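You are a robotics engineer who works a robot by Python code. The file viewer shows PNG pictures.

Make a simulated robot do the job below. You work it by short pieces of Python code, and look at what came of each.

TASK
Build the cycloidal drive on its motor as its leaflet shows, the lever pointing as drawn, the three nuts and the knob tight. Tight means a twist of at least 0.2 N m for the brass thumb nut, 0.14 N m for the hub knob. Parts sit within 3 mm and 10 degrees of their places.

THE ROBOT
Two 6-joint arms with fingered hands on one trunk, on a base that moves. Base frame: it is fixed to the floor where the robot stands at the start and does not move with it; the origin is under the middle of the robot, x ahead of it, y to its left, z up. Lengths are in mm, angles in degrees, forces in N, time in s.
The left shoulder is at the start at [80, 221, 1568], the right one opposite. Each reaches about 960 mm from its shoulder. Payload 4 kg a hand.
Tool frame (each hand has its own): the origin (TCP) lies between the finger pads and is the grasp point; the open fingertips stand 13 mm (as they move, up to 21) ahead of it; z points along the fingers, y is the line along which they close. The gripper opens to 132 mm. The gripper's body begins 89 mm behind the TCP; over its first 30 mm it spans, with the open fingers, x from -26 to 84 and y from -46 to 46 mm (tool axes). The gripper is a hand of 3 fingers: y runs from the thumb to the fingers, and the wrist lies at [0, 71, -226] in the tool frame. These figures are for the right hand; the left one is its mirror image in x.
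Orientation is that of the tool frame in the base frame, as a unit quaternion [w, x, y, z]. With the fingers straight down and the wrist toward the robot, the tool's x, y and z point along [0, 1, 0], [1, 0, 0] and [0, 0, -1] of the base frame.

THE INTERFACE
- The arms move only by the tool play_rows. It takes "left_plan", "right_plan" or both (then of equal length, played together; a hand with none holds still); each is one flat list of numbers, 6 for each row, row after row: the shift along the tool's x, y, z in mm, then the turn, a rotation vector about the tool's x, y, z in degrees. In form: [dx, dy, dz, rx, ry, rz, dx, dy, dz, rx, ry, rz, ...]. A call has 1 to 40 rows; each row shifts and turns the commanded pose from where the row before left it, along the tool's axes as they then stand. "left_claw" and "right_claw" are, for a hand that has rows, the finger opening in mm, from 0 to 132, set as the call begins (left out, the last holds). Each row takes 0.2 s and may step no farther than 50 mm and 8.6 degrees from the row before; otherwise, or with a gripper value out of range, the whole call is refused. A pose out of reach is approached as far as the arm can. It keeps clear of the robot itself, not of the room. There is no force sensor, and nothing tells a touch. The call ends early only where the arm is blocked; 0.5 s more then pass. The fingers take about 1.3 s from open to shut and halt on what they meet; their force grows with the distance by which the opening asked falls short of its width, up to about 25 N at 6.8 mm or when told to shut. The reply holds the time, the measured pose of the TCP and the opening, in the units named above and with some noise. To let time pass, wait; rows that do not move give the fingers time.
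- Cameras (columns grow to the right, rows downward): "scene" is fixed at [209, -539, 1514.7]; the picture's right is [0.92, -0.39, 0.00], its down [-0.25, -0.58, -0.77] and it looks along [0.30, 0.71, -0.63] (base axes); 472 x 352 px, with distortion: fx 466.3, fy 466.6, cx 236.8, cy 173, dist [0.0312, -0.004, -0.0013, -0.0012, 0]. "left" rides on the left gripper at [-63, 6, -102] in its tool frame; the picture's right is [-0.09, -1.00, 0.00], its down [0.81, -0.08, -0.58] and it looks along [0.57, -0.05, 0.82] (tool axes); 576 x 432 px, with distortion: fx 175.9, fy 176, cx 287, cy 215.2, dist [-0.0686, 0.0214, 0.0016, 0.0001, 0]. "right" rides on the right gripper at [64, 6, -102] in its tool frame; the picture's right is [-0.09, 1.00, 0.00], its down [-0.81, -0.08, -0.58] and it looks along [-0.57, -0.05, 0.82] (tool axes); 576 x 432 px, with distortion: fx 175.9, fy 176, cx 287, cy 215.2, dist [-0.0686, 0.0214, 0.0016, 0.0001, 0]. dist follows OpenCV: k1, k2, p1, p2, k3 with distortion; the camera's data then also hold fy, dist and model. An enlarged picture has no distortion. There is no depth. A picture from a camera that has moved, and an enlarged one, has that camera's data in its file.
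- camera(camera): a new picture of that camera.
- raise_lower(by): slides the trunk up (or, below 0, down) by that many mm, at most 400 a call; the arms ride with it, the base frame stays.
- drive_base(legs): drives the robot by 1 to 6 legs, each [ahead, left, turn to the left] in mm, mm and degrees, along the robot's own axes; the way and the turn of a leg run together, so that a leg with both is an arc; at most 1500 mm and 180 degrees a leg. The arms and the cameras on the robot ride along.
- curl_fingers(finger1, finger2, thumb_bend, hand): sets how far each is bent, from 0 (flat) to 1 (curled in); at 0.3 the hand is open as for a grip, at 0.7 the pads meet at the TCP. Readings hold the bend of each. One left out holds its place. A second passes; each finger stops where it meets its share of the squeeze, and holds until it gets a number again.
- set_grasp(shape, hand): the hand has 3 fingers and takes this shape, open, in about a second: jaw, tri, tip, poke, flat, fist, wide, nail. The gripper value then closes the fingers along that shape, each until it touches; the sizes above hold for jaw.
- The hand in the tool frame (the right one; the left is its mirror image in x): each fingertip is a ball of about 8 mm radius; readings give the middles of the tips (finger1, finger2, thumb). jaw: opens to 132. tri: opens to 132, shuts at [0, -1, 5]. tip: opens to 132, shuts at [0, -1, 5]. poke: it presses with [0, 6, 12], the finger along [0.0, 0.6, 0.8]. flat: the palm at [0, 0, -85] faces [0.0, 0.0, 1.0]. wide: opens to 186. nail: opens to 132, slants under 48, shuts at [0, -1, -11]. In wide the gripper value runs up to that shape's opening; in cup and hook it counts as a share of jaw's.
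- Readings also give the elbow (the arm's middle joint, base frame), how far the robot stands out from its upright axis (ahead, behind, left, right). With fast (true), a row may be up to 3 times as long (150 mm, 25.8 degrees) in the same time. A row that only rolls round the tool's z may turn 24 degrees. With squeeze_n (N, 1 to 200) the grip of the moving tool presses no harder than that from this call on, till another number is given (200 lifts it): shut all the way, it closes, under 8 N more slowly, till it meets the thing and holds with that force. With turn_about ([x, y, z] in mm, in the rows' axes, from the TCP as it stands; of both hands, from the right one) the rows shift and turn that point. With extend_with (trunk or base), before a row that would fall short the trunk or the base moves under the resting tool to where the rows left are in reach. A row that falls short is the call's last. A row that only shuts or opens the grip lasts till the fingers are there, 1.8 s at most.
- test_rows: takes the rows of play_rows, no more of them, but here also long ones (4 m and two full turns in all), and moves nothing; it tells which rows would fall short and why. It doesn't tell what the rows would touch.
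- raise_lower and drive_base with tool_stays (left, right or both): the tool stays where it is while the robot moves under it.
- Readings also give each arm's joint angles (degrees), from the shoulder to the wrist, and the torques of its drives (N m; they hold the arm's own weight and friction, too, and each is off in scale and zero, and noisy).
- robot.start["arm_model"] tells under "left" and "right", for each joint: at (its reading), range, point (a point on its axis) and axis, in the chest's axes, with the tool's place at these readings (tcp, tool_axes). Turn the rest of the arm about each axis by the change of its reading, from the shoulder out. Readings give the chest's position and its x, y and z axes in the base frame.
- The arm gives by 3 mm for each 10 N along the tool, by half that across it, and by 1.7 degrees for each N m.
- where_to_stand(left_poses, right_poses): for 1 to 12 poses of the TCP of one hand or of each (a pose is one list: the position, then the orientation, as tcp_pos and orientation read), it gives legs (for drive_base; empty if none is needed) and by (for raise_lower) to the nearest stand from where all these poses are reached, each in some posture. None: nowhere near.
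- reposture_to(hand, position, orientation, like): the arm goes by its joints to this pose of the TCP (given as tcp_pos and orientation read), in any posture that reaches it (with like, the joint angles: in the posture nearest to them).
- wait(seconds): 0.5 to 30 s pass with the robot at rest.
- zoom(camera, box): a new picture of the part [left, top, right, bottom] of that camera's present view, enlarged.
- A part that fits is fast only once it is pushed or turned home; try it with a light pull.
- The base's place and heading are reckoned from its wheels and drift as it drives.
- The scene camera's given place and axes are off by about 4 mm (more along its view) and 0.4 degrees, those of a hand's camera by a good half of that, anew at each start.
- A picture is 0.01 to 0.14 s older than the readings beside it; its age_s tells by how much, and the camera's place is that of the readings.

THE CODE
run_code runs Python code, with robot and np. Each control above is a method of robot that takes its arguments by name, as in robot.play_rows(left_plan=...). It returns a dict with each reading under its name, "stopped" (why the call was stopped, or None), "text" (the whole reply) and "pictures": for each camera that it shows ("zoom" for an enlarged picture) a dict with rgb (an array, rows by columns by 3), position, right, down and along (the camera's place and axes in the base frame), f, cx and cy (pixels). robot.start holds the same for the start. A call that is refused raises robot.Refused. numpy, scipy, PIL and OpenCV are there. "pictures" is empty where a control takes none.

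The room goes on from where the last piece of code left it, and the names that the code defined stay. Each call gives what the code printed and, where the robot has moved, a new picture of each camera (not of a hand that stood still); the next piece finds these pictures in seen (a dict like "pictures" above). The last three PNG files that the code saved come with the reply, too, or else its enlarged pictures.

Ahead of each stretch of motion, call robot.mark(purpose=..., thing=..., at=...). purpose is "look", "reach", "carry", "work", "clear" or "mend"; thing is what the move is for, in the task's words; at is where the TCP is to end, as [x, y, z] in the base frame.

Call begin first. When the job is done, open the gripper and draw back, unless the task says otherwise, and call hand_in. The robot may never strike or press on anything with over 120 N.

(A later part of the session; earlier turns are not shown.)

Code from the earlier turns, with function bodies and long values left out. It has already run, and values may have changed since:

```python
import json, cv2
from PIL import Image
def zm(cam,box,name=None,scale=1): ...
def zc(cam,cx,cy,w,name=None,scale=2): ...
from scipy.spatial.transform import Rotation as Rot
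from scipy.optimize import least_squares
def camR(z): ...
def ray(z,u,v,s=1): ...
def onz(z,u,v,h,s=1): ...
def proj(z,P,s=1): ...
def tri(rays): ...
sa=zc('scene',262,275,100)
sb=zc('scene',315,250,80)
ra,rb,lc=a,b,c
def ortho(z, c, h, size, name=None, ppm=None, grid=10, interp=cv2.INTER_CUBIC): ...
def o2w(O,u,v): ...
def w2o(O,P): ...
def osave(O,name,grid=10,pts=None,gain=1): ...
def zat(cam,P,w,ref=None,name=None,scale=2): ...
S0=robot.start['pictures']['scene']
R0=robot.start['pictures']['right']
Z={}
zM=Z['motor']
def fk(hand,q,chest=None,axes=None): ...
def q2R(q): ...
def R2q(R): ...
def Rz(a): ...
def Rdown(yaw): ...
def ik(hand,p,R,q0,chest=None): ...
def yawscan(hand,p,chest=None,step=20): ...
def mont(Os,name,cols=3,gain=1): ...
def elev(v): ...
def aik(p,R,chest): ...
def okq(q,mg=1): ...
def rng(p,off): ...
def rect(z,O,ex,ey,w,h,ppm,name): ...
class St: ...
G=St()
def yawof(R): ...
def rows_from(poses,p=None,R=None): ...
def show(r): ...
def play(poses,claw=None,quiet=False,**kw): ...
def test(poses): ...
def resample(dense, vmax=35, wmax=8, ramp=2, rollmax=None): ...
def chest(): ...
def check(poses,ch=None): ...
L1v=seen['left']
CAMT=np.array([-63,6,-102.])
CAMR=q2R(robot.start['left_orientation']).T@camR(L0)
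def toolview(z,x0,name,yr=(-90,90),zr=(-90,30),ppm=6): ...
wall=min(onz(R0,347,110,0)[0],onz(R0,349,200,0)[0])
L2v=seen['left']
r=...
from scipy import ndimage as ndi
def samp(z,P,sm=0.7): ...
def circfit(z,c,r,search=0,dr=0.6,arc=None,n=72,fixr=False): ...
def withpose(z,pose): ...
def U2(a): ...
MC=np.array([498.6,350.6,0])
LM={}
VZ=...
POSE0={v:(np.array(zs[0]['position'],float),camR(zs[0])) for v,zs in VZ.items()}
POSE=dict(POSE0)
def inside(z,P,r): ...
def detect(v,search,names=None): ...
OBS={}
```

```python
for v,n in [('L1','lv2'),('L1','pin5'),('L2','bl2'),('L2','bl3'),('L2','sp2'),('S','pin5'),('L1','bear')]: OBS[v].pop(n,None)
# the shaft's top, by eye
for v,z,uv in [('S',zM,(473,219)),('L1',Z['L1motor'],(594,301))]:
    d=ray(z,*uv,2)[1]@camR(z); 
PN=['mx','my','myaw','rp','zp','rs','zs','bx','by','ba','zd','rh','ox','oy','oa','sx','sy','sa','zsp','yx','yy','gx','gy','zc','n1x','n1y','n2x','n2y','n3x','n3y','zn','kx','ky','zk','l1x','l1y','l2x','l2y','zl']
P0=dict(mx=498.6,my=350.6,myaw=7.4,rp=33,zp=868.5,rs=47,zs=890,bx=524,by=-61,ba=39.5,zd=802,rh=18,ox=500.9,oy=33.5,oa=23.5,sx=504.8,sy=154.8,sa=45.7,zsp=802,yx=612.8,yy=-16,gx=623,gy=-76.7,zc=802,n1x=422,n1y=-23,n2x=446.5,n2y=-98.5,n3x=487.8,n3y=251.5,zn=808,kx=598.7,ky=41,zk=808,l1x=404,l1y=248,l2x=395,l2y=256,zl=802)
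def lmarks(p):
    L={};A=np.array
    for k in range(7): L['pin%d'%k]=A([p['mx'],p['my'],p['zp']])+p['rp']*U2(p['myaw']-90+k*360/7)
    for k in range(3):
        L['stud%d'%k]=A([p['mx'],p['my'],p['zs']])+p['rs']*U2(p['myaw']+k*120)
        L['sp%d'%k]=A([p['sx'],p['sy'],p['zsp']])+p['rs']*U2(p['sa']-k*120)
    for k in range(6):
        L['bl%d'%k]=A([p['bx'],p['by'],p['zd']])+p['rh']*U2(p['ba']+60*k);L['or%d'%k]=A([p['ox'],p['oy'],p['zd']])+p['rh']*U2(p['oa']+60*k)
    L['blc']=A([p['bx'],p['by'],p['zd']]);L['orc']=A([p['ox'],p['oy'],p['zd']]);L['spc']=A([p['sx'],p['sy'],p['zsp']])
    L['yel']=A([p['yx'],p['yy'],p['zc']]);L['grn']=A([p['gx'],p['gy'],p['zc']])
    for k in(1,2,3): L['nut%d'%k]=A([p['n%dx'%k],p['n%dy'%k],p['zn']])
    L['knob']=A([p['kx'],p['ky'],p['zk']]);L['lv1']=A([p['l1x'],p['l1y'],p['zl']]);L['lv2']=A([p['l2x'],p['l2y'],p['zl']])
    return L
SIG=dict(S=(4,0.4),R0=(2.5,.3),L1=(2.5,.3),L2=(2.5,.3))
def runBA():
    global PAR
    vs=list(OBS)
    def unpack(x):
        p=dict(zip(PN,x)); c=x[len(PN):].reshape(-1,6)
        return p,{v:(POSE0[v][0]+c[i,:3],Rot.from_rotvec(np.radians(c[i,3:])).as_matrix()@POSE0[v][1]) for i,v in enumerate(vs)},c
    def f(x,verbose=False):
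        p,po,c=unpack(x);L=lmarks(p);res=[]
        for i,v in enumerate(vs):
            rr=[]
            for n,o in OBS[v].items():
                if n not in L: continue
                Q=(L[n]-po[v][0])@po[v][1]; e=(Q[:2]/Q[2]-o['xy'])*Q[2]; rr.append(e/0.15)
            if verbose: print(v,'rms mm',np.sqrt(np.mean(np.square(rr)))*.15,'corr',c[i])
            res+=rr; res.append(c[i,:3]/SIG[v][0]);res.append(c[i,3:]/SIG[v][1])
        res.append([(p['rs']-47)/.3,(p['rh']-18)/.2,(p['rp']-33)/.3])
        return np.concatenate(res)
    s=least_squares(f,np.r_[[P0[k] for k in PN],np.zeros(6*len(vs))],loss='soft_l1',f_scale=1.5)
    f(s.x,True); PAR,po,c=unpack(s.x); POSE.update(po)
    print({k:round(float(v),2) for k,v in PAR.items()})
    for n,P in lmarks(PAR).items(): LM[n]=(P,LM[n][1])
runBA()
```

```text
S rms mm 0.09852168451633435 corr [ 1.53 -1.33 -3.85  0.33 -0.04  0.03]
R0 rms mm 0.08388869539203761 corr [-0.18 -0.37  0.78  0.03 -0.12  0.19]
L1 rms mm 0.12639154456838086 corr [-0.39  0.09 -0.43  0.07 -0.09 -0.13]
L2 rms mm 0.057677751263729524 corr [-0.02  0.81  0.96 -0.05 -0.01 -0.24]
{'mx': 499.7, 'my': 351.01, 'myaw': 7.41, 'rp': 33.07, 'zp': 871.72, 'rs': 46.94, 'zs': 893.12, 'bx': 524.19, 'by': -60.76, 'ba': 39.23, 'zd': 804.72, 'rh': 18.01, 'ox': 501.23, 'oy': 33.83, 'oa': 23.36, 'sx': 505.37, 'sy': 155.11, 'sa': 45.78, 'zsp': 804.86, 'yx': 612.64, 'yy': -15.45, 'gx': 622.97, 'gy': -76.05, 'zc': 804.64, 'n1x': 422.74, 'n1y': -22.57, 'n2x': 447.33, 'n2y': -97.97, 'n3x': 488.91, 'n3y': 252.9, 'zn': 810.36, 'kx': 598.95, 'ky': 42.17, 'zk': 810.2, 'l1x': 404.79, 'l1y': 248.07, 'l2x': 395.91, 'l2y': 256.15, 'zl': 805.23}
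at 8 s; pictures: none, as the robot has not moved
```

```python
def SZ(z): return withpose(z,POSE['S'])
def zfit(z,c,r,arc,zr,top=3):
    a=np.radians(np.arange(arc[0],arc[1],2.));U=np.c_[np.cos(a),np.sin(a),0*a];zs=np.arange(zr[0],zr[1],.05)
    v,ok=samp(z,np.array([c[0],c[1],0])+U[None]*r+zs[:,None,None]*np.array([0,0,1.]))
    g=np.linalg.norm(np.gradient(v,axis=0),axis=-1).mean(1); pk=[i for i in range(1,len(g)-1) if g[i]>g[i-1] and g[i]>=g[i+1]]
    pk.sort(key=lambda i:-g[i]); return [(round(zs[i],2),round(float(g[i]),2)) for i in pk[:top]]
print('blue hole',zfit(SZ(Z['blue']),LM['blc'][0],10.05,(20,95),(792,807)))
print('orange hole',zfit(SZ(Z['orange']),LM['orc'][0],10.05,(25,100),(792,807)))
print('yel',zfit(SZ(sb),LM['yel'][0],9.8,(-170,-90),(792,807)))
print('spider hole',zfit(SZ(Z['spider']),LM['spc'][0],13,(30,100),(792,807)), zfit(SZ(Z['spider']),LM['spc'][0],16.3,(30,100),(792,807)))
MC=np.array([PAR['mx'],PAR['my'],0]); zs_=SZ(zM); zl_=withpose(Z['L1motor'],POSE['L1'])
for h in (850,851,852,853):
    print(h,circfit(zs_,MC+[0,0,h],55,dr=1.5,arc=[(-60,20),(140,170)]),circfit(zl_,MC+[0,0,h],55,dr=1.5,arc=[(140,235)]))
print('shaft',tri([ray(zs_,473,218,2),ray(zl_,594,301,2)]))
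print('pin0 base',zfit(zs_,LM['pin0'][0],5.1,(-150,-60),(846,858)),'post',zfit(zs_,LM['stud2'][0],6,(-150,-60),(846,858)))
print('post top',tri([ray(zs_,283,130,2),ray(zl_,229,311,2)]))
print('hub stud',tri([ray(SZ(zc('scene',180,180,80)),233,78,2),ray(withpose(Z['L1hub'],POSE['L1']),362,540,2)]))
O=ortho(zl_,MC,PAR['zp'],110,'a.png');O=ortho(zl_,MC,PAR['zp']-2,24,'b.png',grid=2)
```

```text
blue hole [(np.float64(804.6), 4.27), (np.float64(806.0), 2.36), (np.float64(797.75), 1.76)]
orange hole [(np.float64(804.75), 5.11), (np.float64(806.15), 2.24), (np.float64(797.8), 1.37)]
yel [(np.float64(804.85), 6.2), (np.float64(797.7), 2.35), (np.float64(797.4), 2.33)]
spider hole [(np.float64(797.35), 4.94), (np.float64(800.25), 3.52), (np.float64(803.55), 2.41)] [(np.float64(804.8), 4.5), (np.float64(794.0), 4.3), (np.float64(797.05), 2.97)]
850 (array([500.84, 355.57, 850.  ]), np.float64(55.12307963738665), 0.061032255809770675, np.float64(0.9545454545454546)) (array([498.74, 352.74, 850.  ]), np.float64(55.30339330512586), 0.04162093551602197, np.float64(1.0))
851 (array([500.39, 354.19, 851.  ]), np.float64(55.03794000470574), 0.04457872756761816, np.float64(0.9545454545454546)) (array([498.84, 352.3 , 851.  ]), np.float64(55.0273453099684), 0.019082301573746463, np.float64(1.0))
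852 (array([499.94, 352.82, 852.  ]), np.float64(54.96044398696624), 0.04536006593360753, np.float64(0.9545454545454546)) (array([498.97, 351.85, 852.  ]), np.float64(54.756445038147795), 0.041722638376299415, np.float64(1.0))
853 (array([499.51, 351.48, 853.  ]), np.float64(54.869932319130605), 0.04370426628454993, np.float64(0.9545454545454546)) (array([499.14, 351.48, 853.  ]), np.float64(54.537079235370044), 0.03523924316593963, np.float64(1.0))
shaft (array([499.7 , 351.27, 869.54]), [0.03, 0.03])
pin0 base [(np.float64(853.85), 7.33), (np.float64(851.8), 1.31), (np.float64(854.85), 1.09)] post [(np.float64(853.65), 7.22), (np.float64(851.45), 4.89), (np.float64(854.6), 2.61)]
post top (array([471.21, 388.35, 875.86]), [0.1, 0.1])
hub stud (array([381.37, 341.91, 847.09]), [0.04, 0.04])
at 8 s; pictures: a.png, b.png
```

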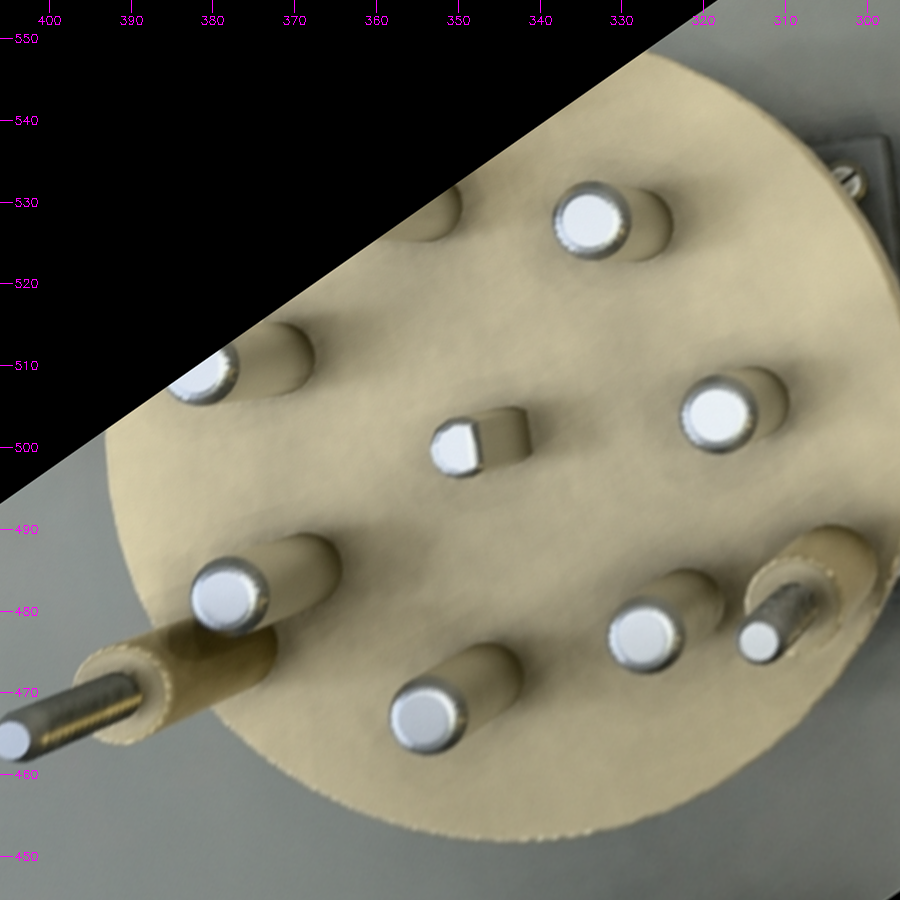

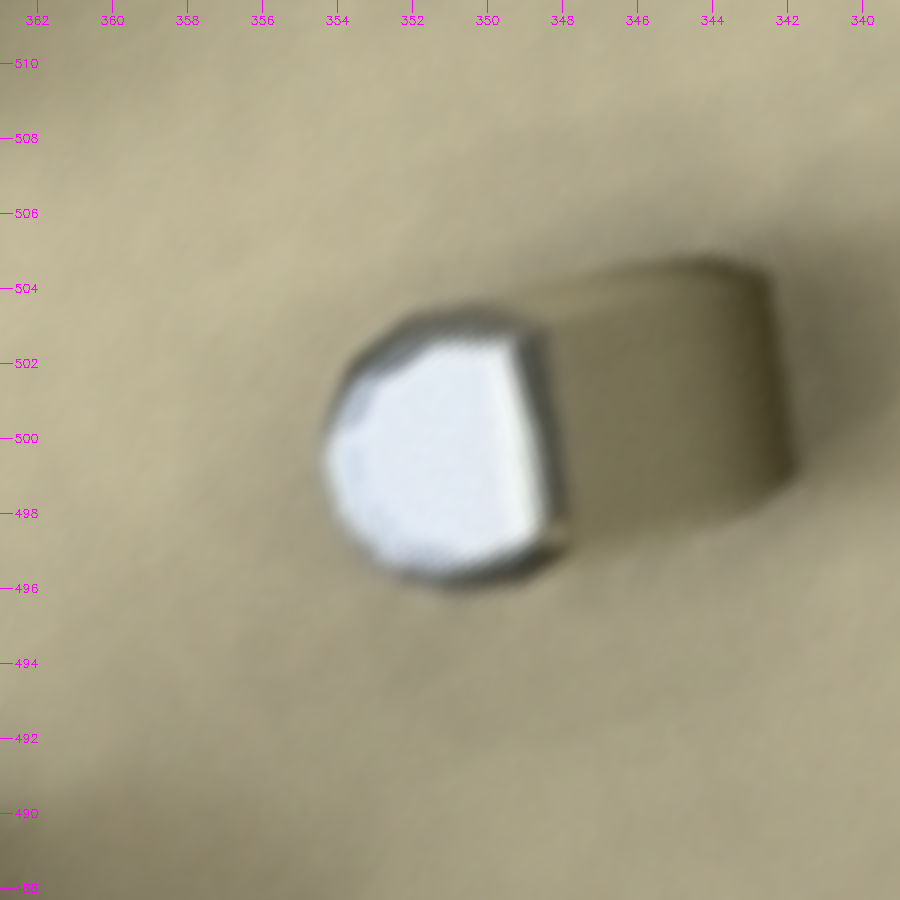

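```python
ZT=797.2; ZPL=853.6
def line(p1,R1=None,vmax=35,wmax=8,ramp=2,p0=None,R0=None):
    p0=G.p if p0 is None else p0; R0=G.R if R0 is None else R0
    return resample([(p0,R0),(np.array(p1,float),R0 if R1 is None else R1)],vmax,wmax,ramp)
def bez(ctrl,yaw1,yaw0=None,ys=(0,1),vmax=35,wmax=8,ramp=2,Rend=None,Rfun=None):
    # smooth curve from the present pose through control points, turning about the vertical on the way
    Pc=np.array([G.p]+[np.array(c,float) for c in ctrl]); n=len(Pc)-1
    from math import comb
    if yaw0 is None: yaw0=yawof(G.R)
    T0=Rot.from_matrix(Rdown(yaw0).T@G.R).as_rotvec(); T1=np.zeros(3) if Rend is None else Rot.from_matrix(Rdown(yaw1).T@Rend).as_rotvec()
    dense=[]
    for s in np.linspace(0,1,201):
        p=sum(comb(n,i)*s**i*(1-s)**(n-i)*Pc[i] for i in range(n+1))
        u=np.clip((s-ys[0])/(ys[1]-ys[0]),0,1); u=u*u*(3-2*u) if ys!=(0,1) else u
        dense.append((p,Rdown(yaw0+(yaw1-yaw0)*u)@Rot.from_rotvec(T0+(T1-T0)*u).as_matrix()))
    return resample(dense,vmax,wmax,ramp)
yel=LM['yel'][0]; Rg=Rdown(120.2); pg=np.r_[(yel-Rg@[0,2.15,0])[:2],834]
poses=bez([pg+[0,0,50],pg],120.2); print(check(poses))
robot.mark(purpose='reach',thing='yellow cam',at=[float(pg[0]),float(pg[1]),811])
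r=play(poses,claw=30)
```

```text
7 rows; q min [ -6.  -2.   0.  65.  36. -79. 107.] max [ 10.  11.   0.  95.  39. -56. 113.] jump 7.0
True
t 9.7 stop None | tcp [614.  -19.4 833. ] yaw 119.66 | err [ 0.27 -2.1  -1.  ] [-0.11 -0.03 -0.54] | w 30.4
   tips [[-11.5, 22.6, 4.7], [12.3, 23.2, 5.8], [-0.1, -23.8, 3.5]] q [-6.3, 10.2, 0.0, 66.3, 38.5, -56.6, 110.0] chest [75.7, -131.9, 1538.4]
at 10 s; pictures: scene, left
```

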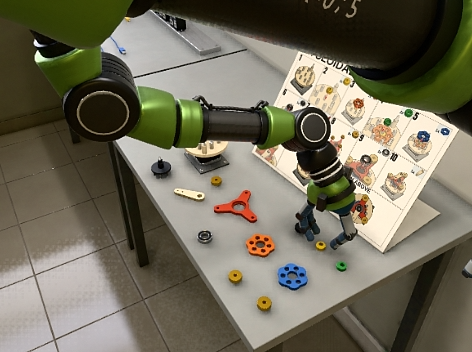

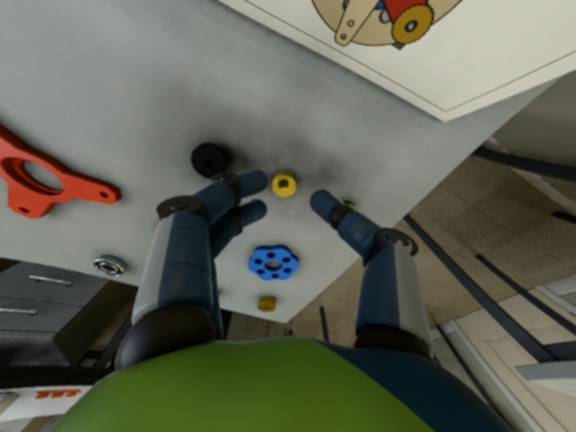

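```python
VIEWS=[]
def zoomP(cam,ref,P,w):
    u,v=proj(ref,P)[0];H,W=ref['rgb'].shape[:2]
    u=np.clip(u,w/2,W-w/2); v=np.clip(v,w*.375,H-w*.375)
    return zc(cam,float(u),float(v),w)
def pnp(obs,pose0,sp=3,sr=.4,sig=0.1):
    def po(x): return pose0[0]+x[:3],Rot.from_rotvec(np.radians(x[3:])).as_matrix()@pose0[1]
    def f(x):
        p,R=po(x);res=[]
        for n,o in obs.items():
            Q=(o.get('P',LM[n][0] if n in LM else None)-p)@R; res.append((Q[:2]/Q[2]-o['xy'])*Q[2]/sig)
        return np.concatenate(res+[x[:3]/sp,x[3:]/sr])
    s=least_squares(f,np.zeros(6),loss='cauchy',f_scale=1.5)
    e=np.linalg.norm(s.fun[:-6].reshape(-1,2),axis=1)*sig
    return po(s.x),dict(zip(obs,e.round(2).tolist())),s.x
def locate(groups,search=4,verbose=True,pose=None):
    # groups: list of (names, zoom width)
    ref=robot.camera(camera='left')['pictures']['left']; pose0=(np.array(ref['position'],float),camR(ref))
    zs=[];names=[]
    for ns,w in groups:
        zs.append(zoomP('left',ref,np.mean([LM[n][0] for n in ns],0),w)); names+=ns
    VZ['cur']=zs; POSE['cur']=pose or pose0
    obs=detect('cur',search,names); POSE['cur'],e,x=pnp(obs,pose0)
    obs=detect('cur',0.6,names); obs={n:o for n,o in obs.items() if o['res']<0.16 and abs(o['r']-LM[n][1])<0.6}
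    POSE['cur'],e,x=pnp(obs,pose0)
    V=dict(pose=POSE['cur'],pose0=pose0,obs=obs,cmd=(G.p.copy(),G.R.copy()),r=G.last,ref=withpose(ref,POSE['cur']),zs=[withpose(z,POSE['cur']) for z in zs])
    VIEWS.append(V)
    if verbose: print('corr',x,'resid',e); print('cam in commanded tool frame',G.R.T@(V['pose'][0]-G.p),np.degrees(Rot.from_matrix(G.R.T@V['pose'][1]@CAMR.T).as_rotvec()))
    return V
BL6=['bl%d'%k for k in range(6)]+['blc']; OR6=['or%d'%k for k in range(6)]+['orc']
V=locate([(['yel'],96),(['knob'],96),(BL6,96),(['spc','sp1'],150),(['nut2'],96)])
def LZ(V,P,w): return withpose(zoomP('left',V['ref'],P,w),V['pose'])
def SP(P,w=78): return SZ(zoomP('scene',SZ(S0),P,w))
def drawballs(z,Cs,name,r=8,scale=2,gain=1.8,extra=None):
    im=np.clip(cv2.resize(z['rgb'],None,fx=scale,fy=scale,interpolation=cv2.INTER_CUBIC)*float(gain),0,255).astype(np.uint8)
    for C in Cs:
        d=C-z['position'];d/=np.linalg.norm(d);e1=np.cross(d,[0,0,1]);e1/=np.linalg.norm(e1);e2=np.cross(d,e1)
        for u,v in proj(z,[C+r*(np.cos(a)*e1+np.sin(a)*e2) for a in np.linspace(0,6.28,60)],scale): cv2.circle(im,(int(round(u)),int(round(v))),1,(255,0,0),-1)
    if extra is not None:
        for u,v in proj(z,extra,scale): cv2.circle(im,(int(round(u)),int(round(v))),1,(255,0,255),-1)
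    Image.fromarray(im).save(name)
Rt=V['pose'][1]@CAMR.T; pt=V['pose'][0]-Rt@CAMT; print('tcp by camera',pt,'cmd',G.p)
tips=pt+np.array(G.last['left_fingertips'])@Rt.T
zt=LZ(V,pt,130); zs=SP(pt+[0,0,-5]); V['zt']=zt;V['zS']=zs
drawballs(zt,tips,'a.png');drawballs(zs,tips,'b.png')
```

```text
corr [-1.62  0.87 -0.17 -0.05  0.06 -0.28] resid {'bl0': 0.03, 'bl1': 0.02, 'bl2': 0.02, 'bl3': 0.06, 'bl4': 0.05, 'bl5': 0.03, 'blc': 0.01, 'sp1': 0.36, 'spc': 0.2, 'yel': 0.06, 'nut2': 0.24, 'knob': 0.1}
cam in commanded tool frame [-62.57   5.21 -99.93] [0.09 0.15 0.58]
tcp by camera [613.22 -17.95 832.11] cmd [613.73 -17.3  834.  ]
at 10 s; pictures: a.png, b.png
```

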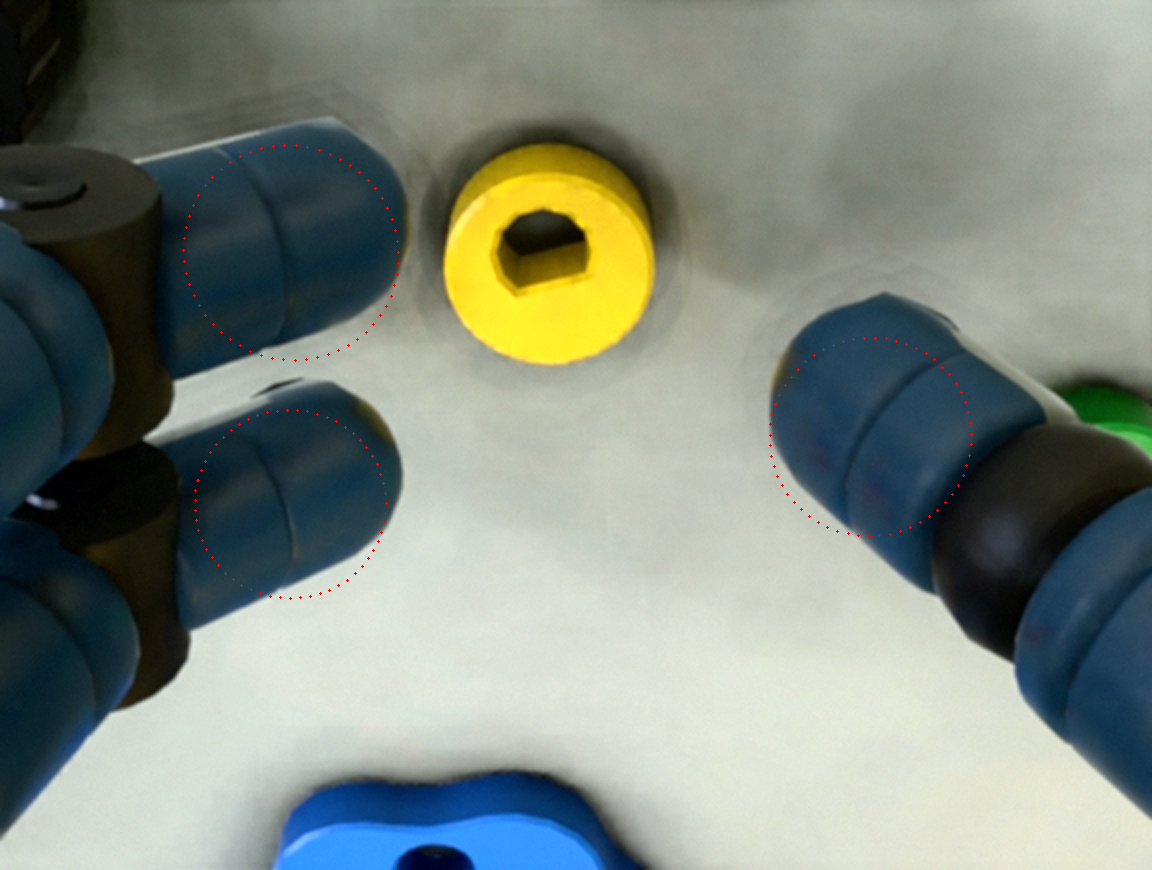

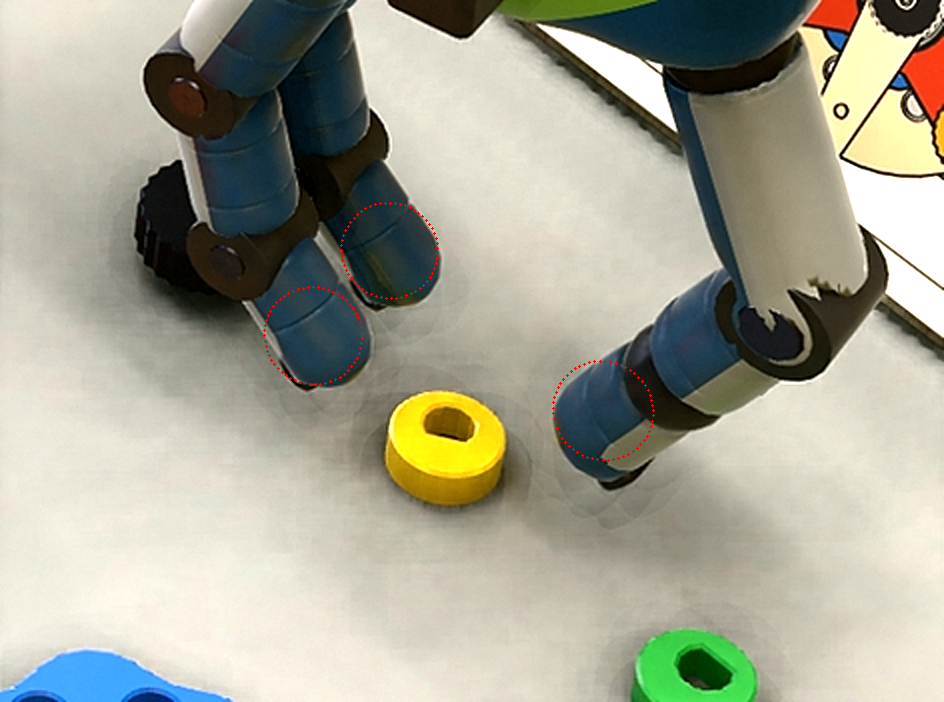

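```python
CAMT=np.array([-62.2,5.9,-102.5])
def tcpmap(V):
    Rt=V['pose'][1]@CAMR.T; return V['pose'][0]-Rt@CAMT,Rt
pt,Rt=tcpmap(V); print(pt,yawof(Rt),Rt.T@(yel-pt))
want=np.r_[(yel-Rg@[0.2,2.15,0])[:2],ZT+13.4]
d=want-pt; print(d)
poses=bez([G.p+[d[0],d[1],d[2]/2],G.p+d],120.2,vmax=7,ramp=1)
r=play(poses)
V=locate([(['yel'],96),(['knob'],96),(BL6,96),(['spc','sp1'],150),(['nut2'],96)])
pt,Rt=tcpmap(V); print(pt,yawof(Rt),Rt.T@(yel-pt),'tcp-cmd',pt-G.p); print(r['left_joint torques'])
tips=pt+np.array(G.last['left_fingertips'])@Rt.T
zt=LZ(V,pt,130); zs=SP(pt+[0,0,-5])
drawballs(zt,tips,'a.png');drawballs(zs,tips,'b.png')
```

```text
[613.86 -17.47 831.61] 119.61729835486908 [-0.01  2.4  26.97]
[  0.04   0.27 -21.01]
t 11.1 stop None | tcp [615.  -20.1 814.1] yaw 119.66 | err [ 1.24 -3.06  1.11] [-0.11 -0.03 -0.54] | w 30.6
   tips [[-11.5, 22.6, 4.7], [12.3, 23.2, 5.8], [-0.1, -23.8, 3.5]] q [-6.4, 11.5, 0.0, 61.2, 40.1, -53.7, 107.2] chest [74.9, -131.2, 1538.0]
corr [-2.13  0.59 -0.88  0.12 -0.   -0.3 ] resid {'bl0': 0.04, 'bl1': 0.02, 'bl2': 0.03, 'bl3': 0.03, 'bl4': 0.0, 'bl5': 0.03, 'blc': 0.02, 'sp1': 0.06, 'yel': 0.03, 'nut2': 0.07, 'knob': 0.06}
cam in commanded tool frame [ -61.78    4.35 -103.23] [0.01 0.07 0.63]
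[613.69 -18.11 813.79] 119.57398826372871 [-0.41  2.84  9.16] tcp-cmd [-0.07 -1.07  0.8 ]
[1.25, 8.34, -0.19, 5.28, 0.29, 0.54, -0.37]
at 11 s; pictures: scene, left, a.png, b.png
```

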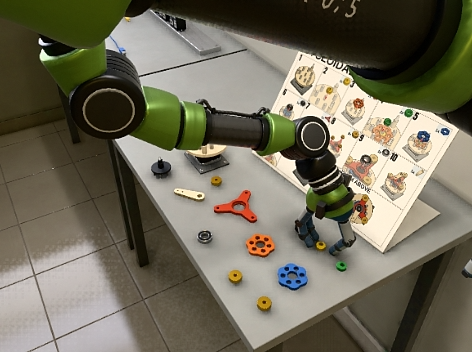

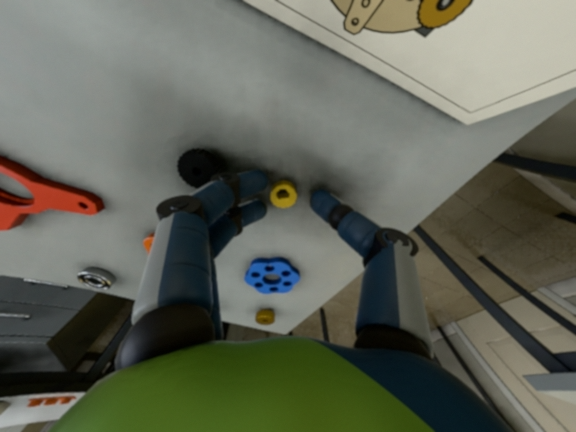

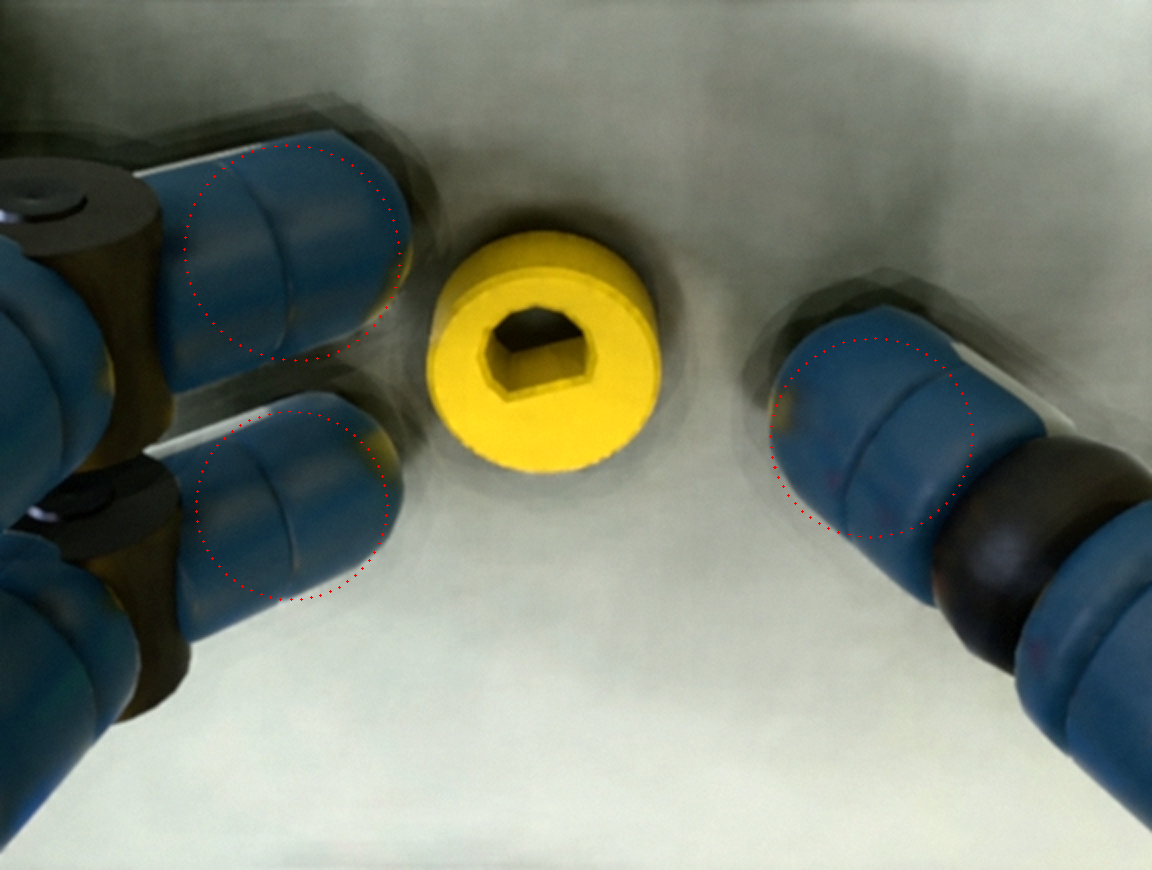

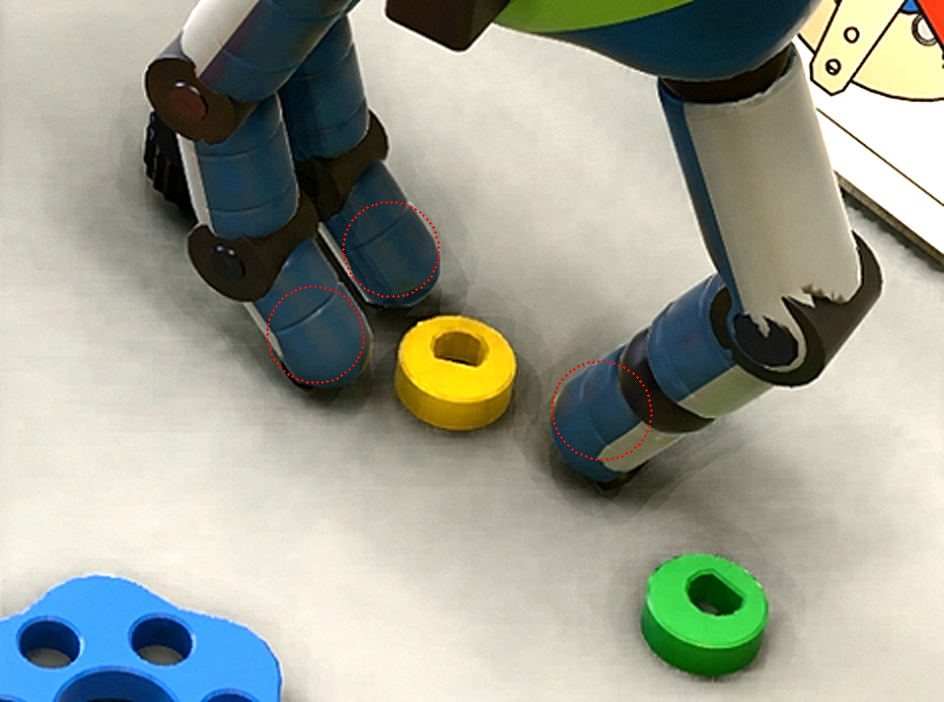

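```python
print([l['r']['left_joint torques'] for l in G.log])
r=play([(G.p+[0,0,2.0],G.R),(G.p+[0,0,2.0],G.R)],claw=0,squeeze_n=12)
print(r['text'])
V=locate([(['knob'],96),(BL6,96),(['spc','sp1'],150),(['nut2'],96)])
pt,Rt=tcpmap(V); print(pt,yawof(Rt),'tcp-cmd',pt-G.p)
tips=pt+np.array(G.last['left_fingertips'])@Rt.T
zt=LZ(V,pt+[0,0,-8],96); zs=SP(pt+[0,0,-5])
drawballs(zt,tips,'a.png');drawballs(zs,tips,'b.png')
```

```text
[[-0.02, 4.18, -1.15, 6.82, 0.34, 0.13, -0.27], [1.28, 7.97, 0.29, 6.68, 0.32, 0.22, -0.28], [1.25, 8.34, -0.19, 5.28, 0.29, 0.54, -0.37]]
t 12.1 stop None | tcp [614.3 -18.6 814.9] yaw 119.66 | err [ 0.54 -1.56 -0.09] [-0.11 -0.03 -0.54] | w 11.7
   tips [[-11.9, 13.8, 4.8], [11.8, 13.0, 5.4], [-0.1, -15.3, 3.8]] q [-6.3, 11.3, 0.0, 61.6, 40.1, -53.9, 107.2] chest [75.3, -131.1, 1537.9]
t: 12.1
left_tcp_pos: [614.3, -18.6, 814.9]
left_orientation: [0.0, -0.256, 0.967, -0.001]
left_width: 11.7
left_shape: jaw
left_bend: [0.67, 0.67, 0.66]
left_fingertips: [[-11.9, 13.8, 4.8], [11.8, 13.0, 5.4], [-0.1, -15.3, 3.8]]
left_joint angles: [-6.3, 11.3, 0.0, 61.6, 40.1, -53.9, 107.2]
left_joint torques: [0.82, 8.32, 0.36, 6.85, 0.29, 0.18, -0.25]
left_elbow: [261.3, 76.8, 1179.3]
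right_tcp_pos: [736.7, -285.2, 1014.0]
right_orientation: [-0.002, 0.708, 0.707, -0.002]
right_width: 131.9
right_shape: jaw
right_bend: [0.3, 0.3, 0.3]
right_fingertips: [[12.2, 73.8, 5.6], [-12.6, 73.9, 5.6], [-0.1, -75.2, 4.2]]
right_joint angles: [-5.9, 57.7, 0.0, 16.6, 4.1, -114.1, 6.2]
right_joint torques: [0.33, 23.34, 0.35, 4.95, 0.03, -0.64, 0.16]
right_elbow: [486.3, -318.6, 1370.0]
left joints allow a turn about the tool's z of: [80.0, -40.0]
trunk travel left (down, up): [-791.0, 49.0]
robot x, y, heading: [70.1, -129.9, 0.0]
stands out: [794.0, 290.0, 300.0, 299.0]
chest position: [75.3, -131.1, 1537.9]
chest axes: [[1.0, -0.0009, -0.0031], [0.0009, 1.0, -0.0001], [0.0031, 0.0001, 1.0]]
corr [-0.88  0.41 -0.2   0.05  0.09 -0.3 ] resid {'bl0': 0.06, 'bl1': 0.02, 'bl2': 0.11, 'bl3': 0.08, 'bl4': 0.02, 'bl5': 0.06, 'blc': 0.01, 'sp1': 0.07, 'nut2': 0.12, 'knob': 0.25}
cam in commanded tool frame [ -62.39    5.51 -101.  ] [-0.07  0.26  0.58]
[613.31 -16.89 813.77] 119.62052298391178 tcp-cmd [-0.46  0.15 -1.22]
at 12 s; pictures: scene, left, a.png, b.png
```

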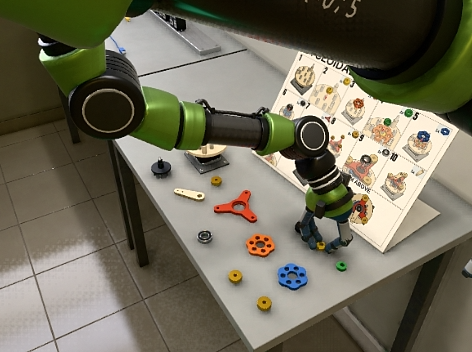

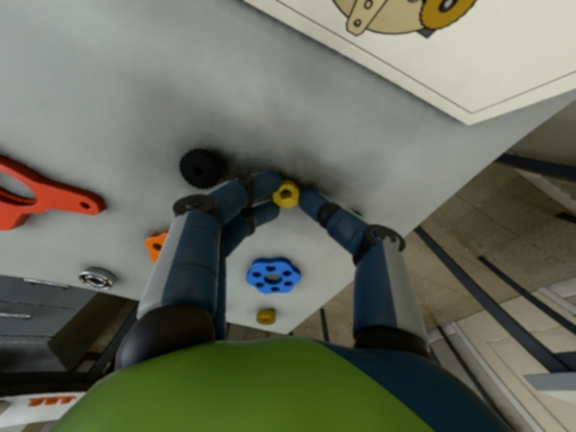

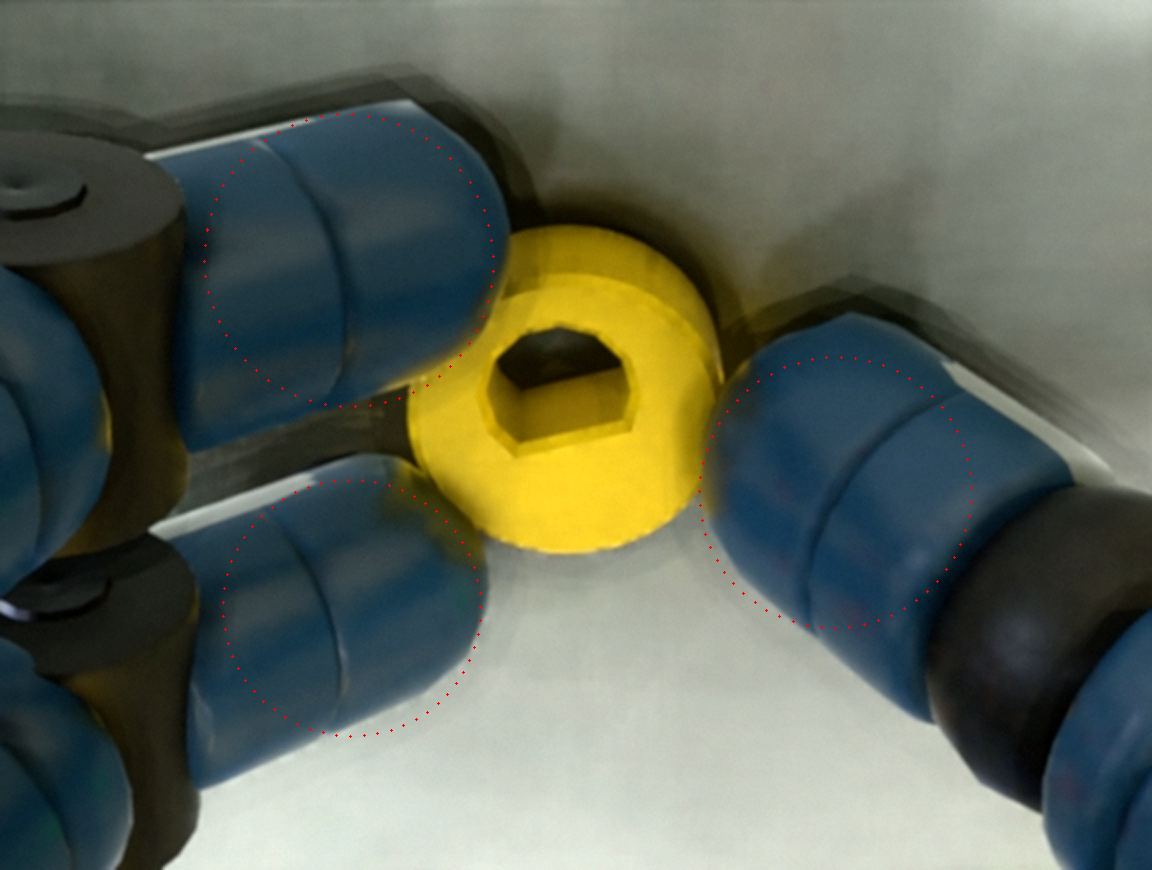

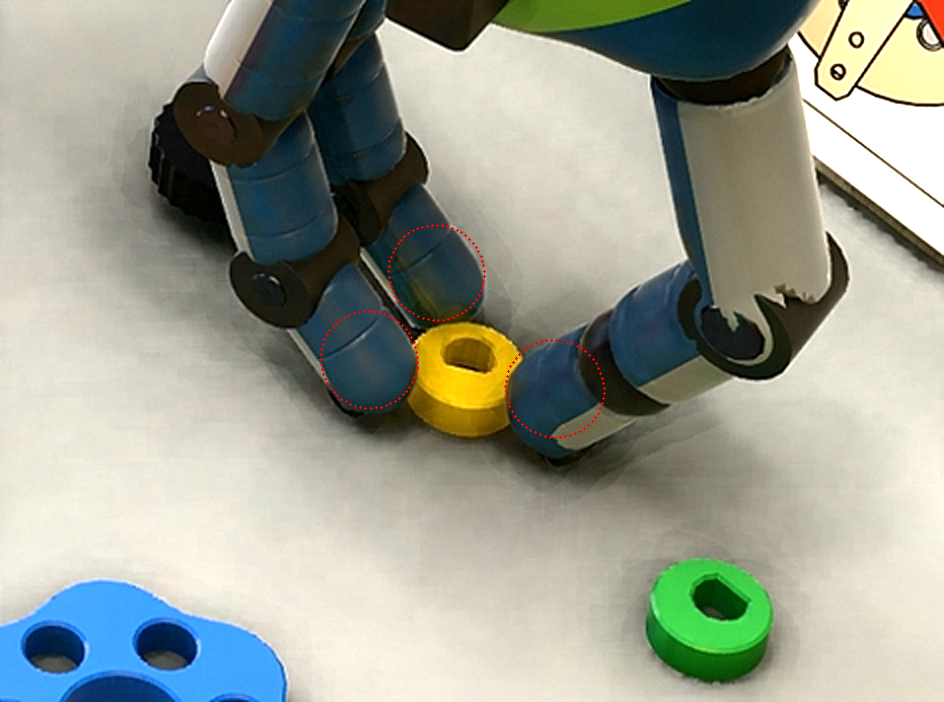

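```python
def linefit(z,c,ang,dist,half,dr=0.6):
    # edge at distance dist from c along heading ang, on the plane z=c[2]
    for it in range(3):
        n=U2(ang);t=U2(ang+90);s=np.linspace(-half,half,25);tt=np.arange(-dr,dr+.001,.03)
        v,ok=samp(z,c+s[:,None,None]*t+(dist+tt)[None,:,None]*n)
        g=np.linalg.norm(np.gradient(ndi.gaussian_filter1d(v,1.5,axis=1),axis=1),axis=-1);e=tt[g.argmax(1)]
        f=least_squares(lambda x:e-x[0]-x[1]*s,[0,0],loss='cauchy',f_scale=.05)
        dist+=f.x[0];ang-=np.degrees(np.arctan(f.x[1]))
    return ang,dist,float(np.median(abs(f.fun)))
ZY=804.9
f=circfit(zt,[*(pt+Rt@[0,1.5,0])[:2],ZY],9.7,search=1.5); print(f)
cy_=f[0]; a=linefit(zt,cy_,-127.4,1.2,2.5); print(a)
O=ortho(zt,cy_,ZY,30); osave(O,'a.png',2,np.array([cy_+9.7*U2(t) for t in range(0,360,6)]+[cy_+a[1]*U2(a[0])+s*U2(a[0]+90) for s in np.linspace(-4,4,17)]))
def tocam(V,P,R):  # part pose in the camera's frame
    return V['pose'][1].T@(P-V['pose'][0]),V['pose'][1].T@R
def fromcam(V,H): return V['pose'][0]+V['pose'][1]@H[0],V['pose'][1]@H[1]
HELD=tocam(V,cy_,Rz(a[0])); print(Rt.T@(cy_-pt))
BOX=[238,158,334,230]
z0=zm('left',BOX)
robot.mark(purpose='carry',thing='yellow cam',at=[499.7,349,885])
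r=play(line(G.p+[0,0,24],vmax=8,ramp=1))
z1=zm('left',BOX)
Image.fromarray(np.hstack([z0['rgb'],z1['rgb']])).save('b.png')
```

```text
(array([613.65, -15.86, 804.9 ]), np.float64(9.63676447007802), 0.04108278120600506, np.float64(0.9722222222222222))
(np.float64(-130.4603851375983), np.float64(0.894910367106637), 0.005556937850534142)
[-0.85  0.72  8.87]
t 13.3 stop None | tcp [612.  -19.6 839.3] yaw 119.66 | err [-1.76 -2.56  0.31] [-0.11 -0.03 -0.54] | w 8.9
   tips [[-12.5, 8.1, 3.9], [12.4, 8.9, 3.8], [-0.4, -9.1, 1.0]] q [-6.5, 9.5, 0.0, 68.3, 37.9, -57.6, 111.1] chest [75.4, -131.2, 1537.9]
at 13 s; pictures: scene, left, a.png, b.png
```

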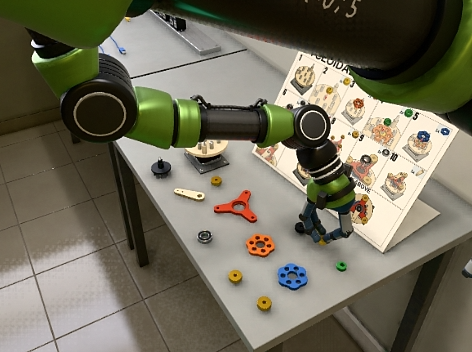

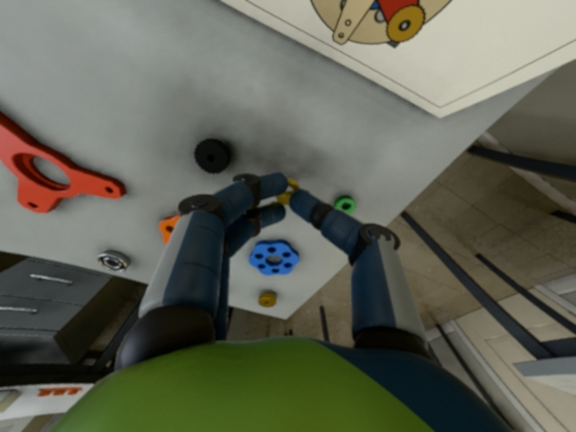

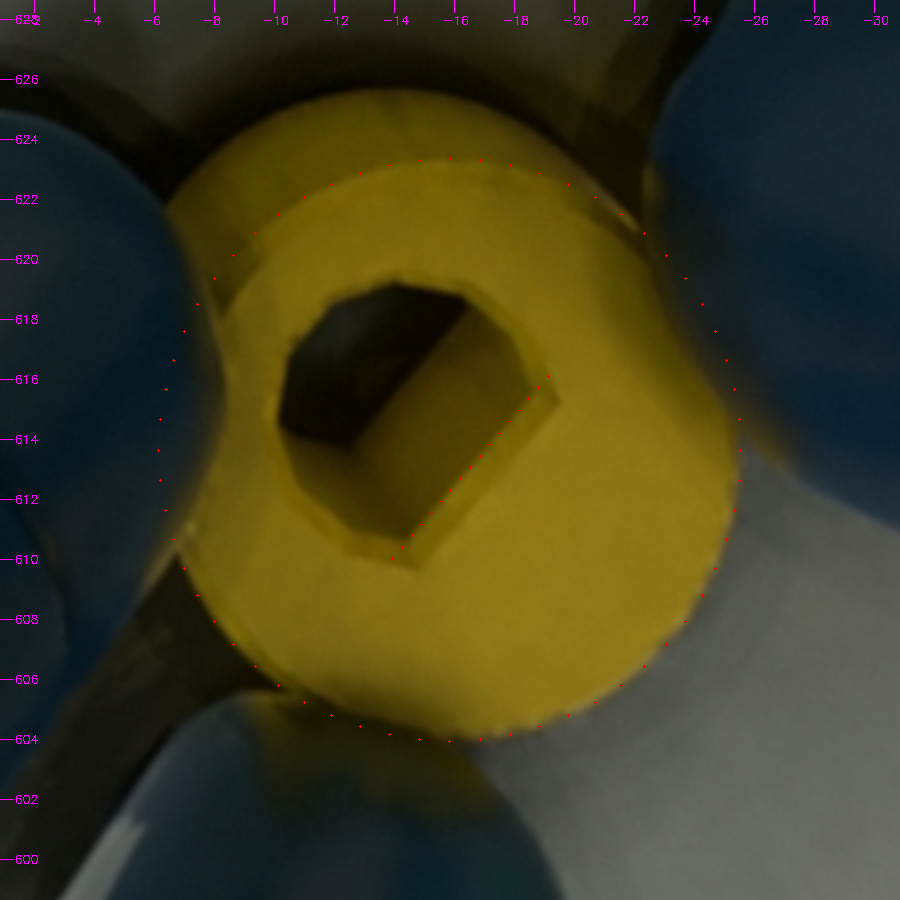

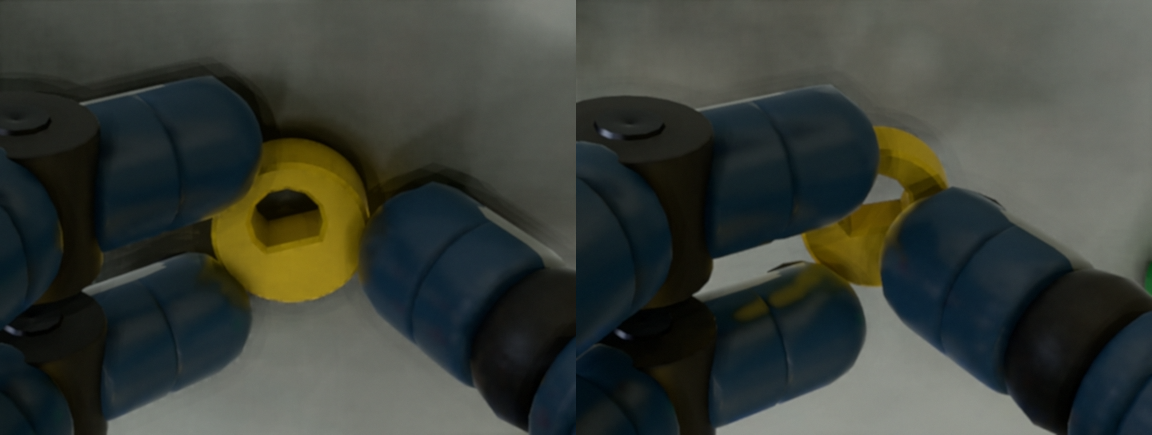

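```python
V=locate([(['knob'],96),(BL6,96),(['spc','sp1'],150),(['nut2'],96),(['grn'],96)])
pt,Rt=tcpmap(V); print(pt,yawof(Rt),'tcp-cmd',pt-G.p)
tips=pt+np.array(G.last['left_fingertips'])@Rt.T
zt=LZ(V,pt+[0,0,-12],96); zs=SP(pt+[0,0,-15])
drawballs(zt,tips,'a.png',gain=2.2);drawballs(zs,tips,'b.png',gain=1.5)
```

```text
corr [-2.23  1.06 -0.07 -0.08 -0.05 -0.3 ] resid {'bl0': 0.03, 'bl1': 0.02, 'bl2': 0.03, 'bl3': 0.05, 'bl4': 0.05, 'bl5': 0.03, 'blc': 0.01, 'sp1': 0.35, 'spc': 0.17, 'grn': 0.06, 'nut2': 0.25, 'knob': 0.09}
cam in commanded tool frame [ -60.51    5.16 -101.34] [0.12 0.08 0.62]
[612.27 -18.23 837.93] 119.5815941697746 tcp-cmd [-1.49 -1.19 -1.06]
at 13 s; pictures: a.png, b.png
```

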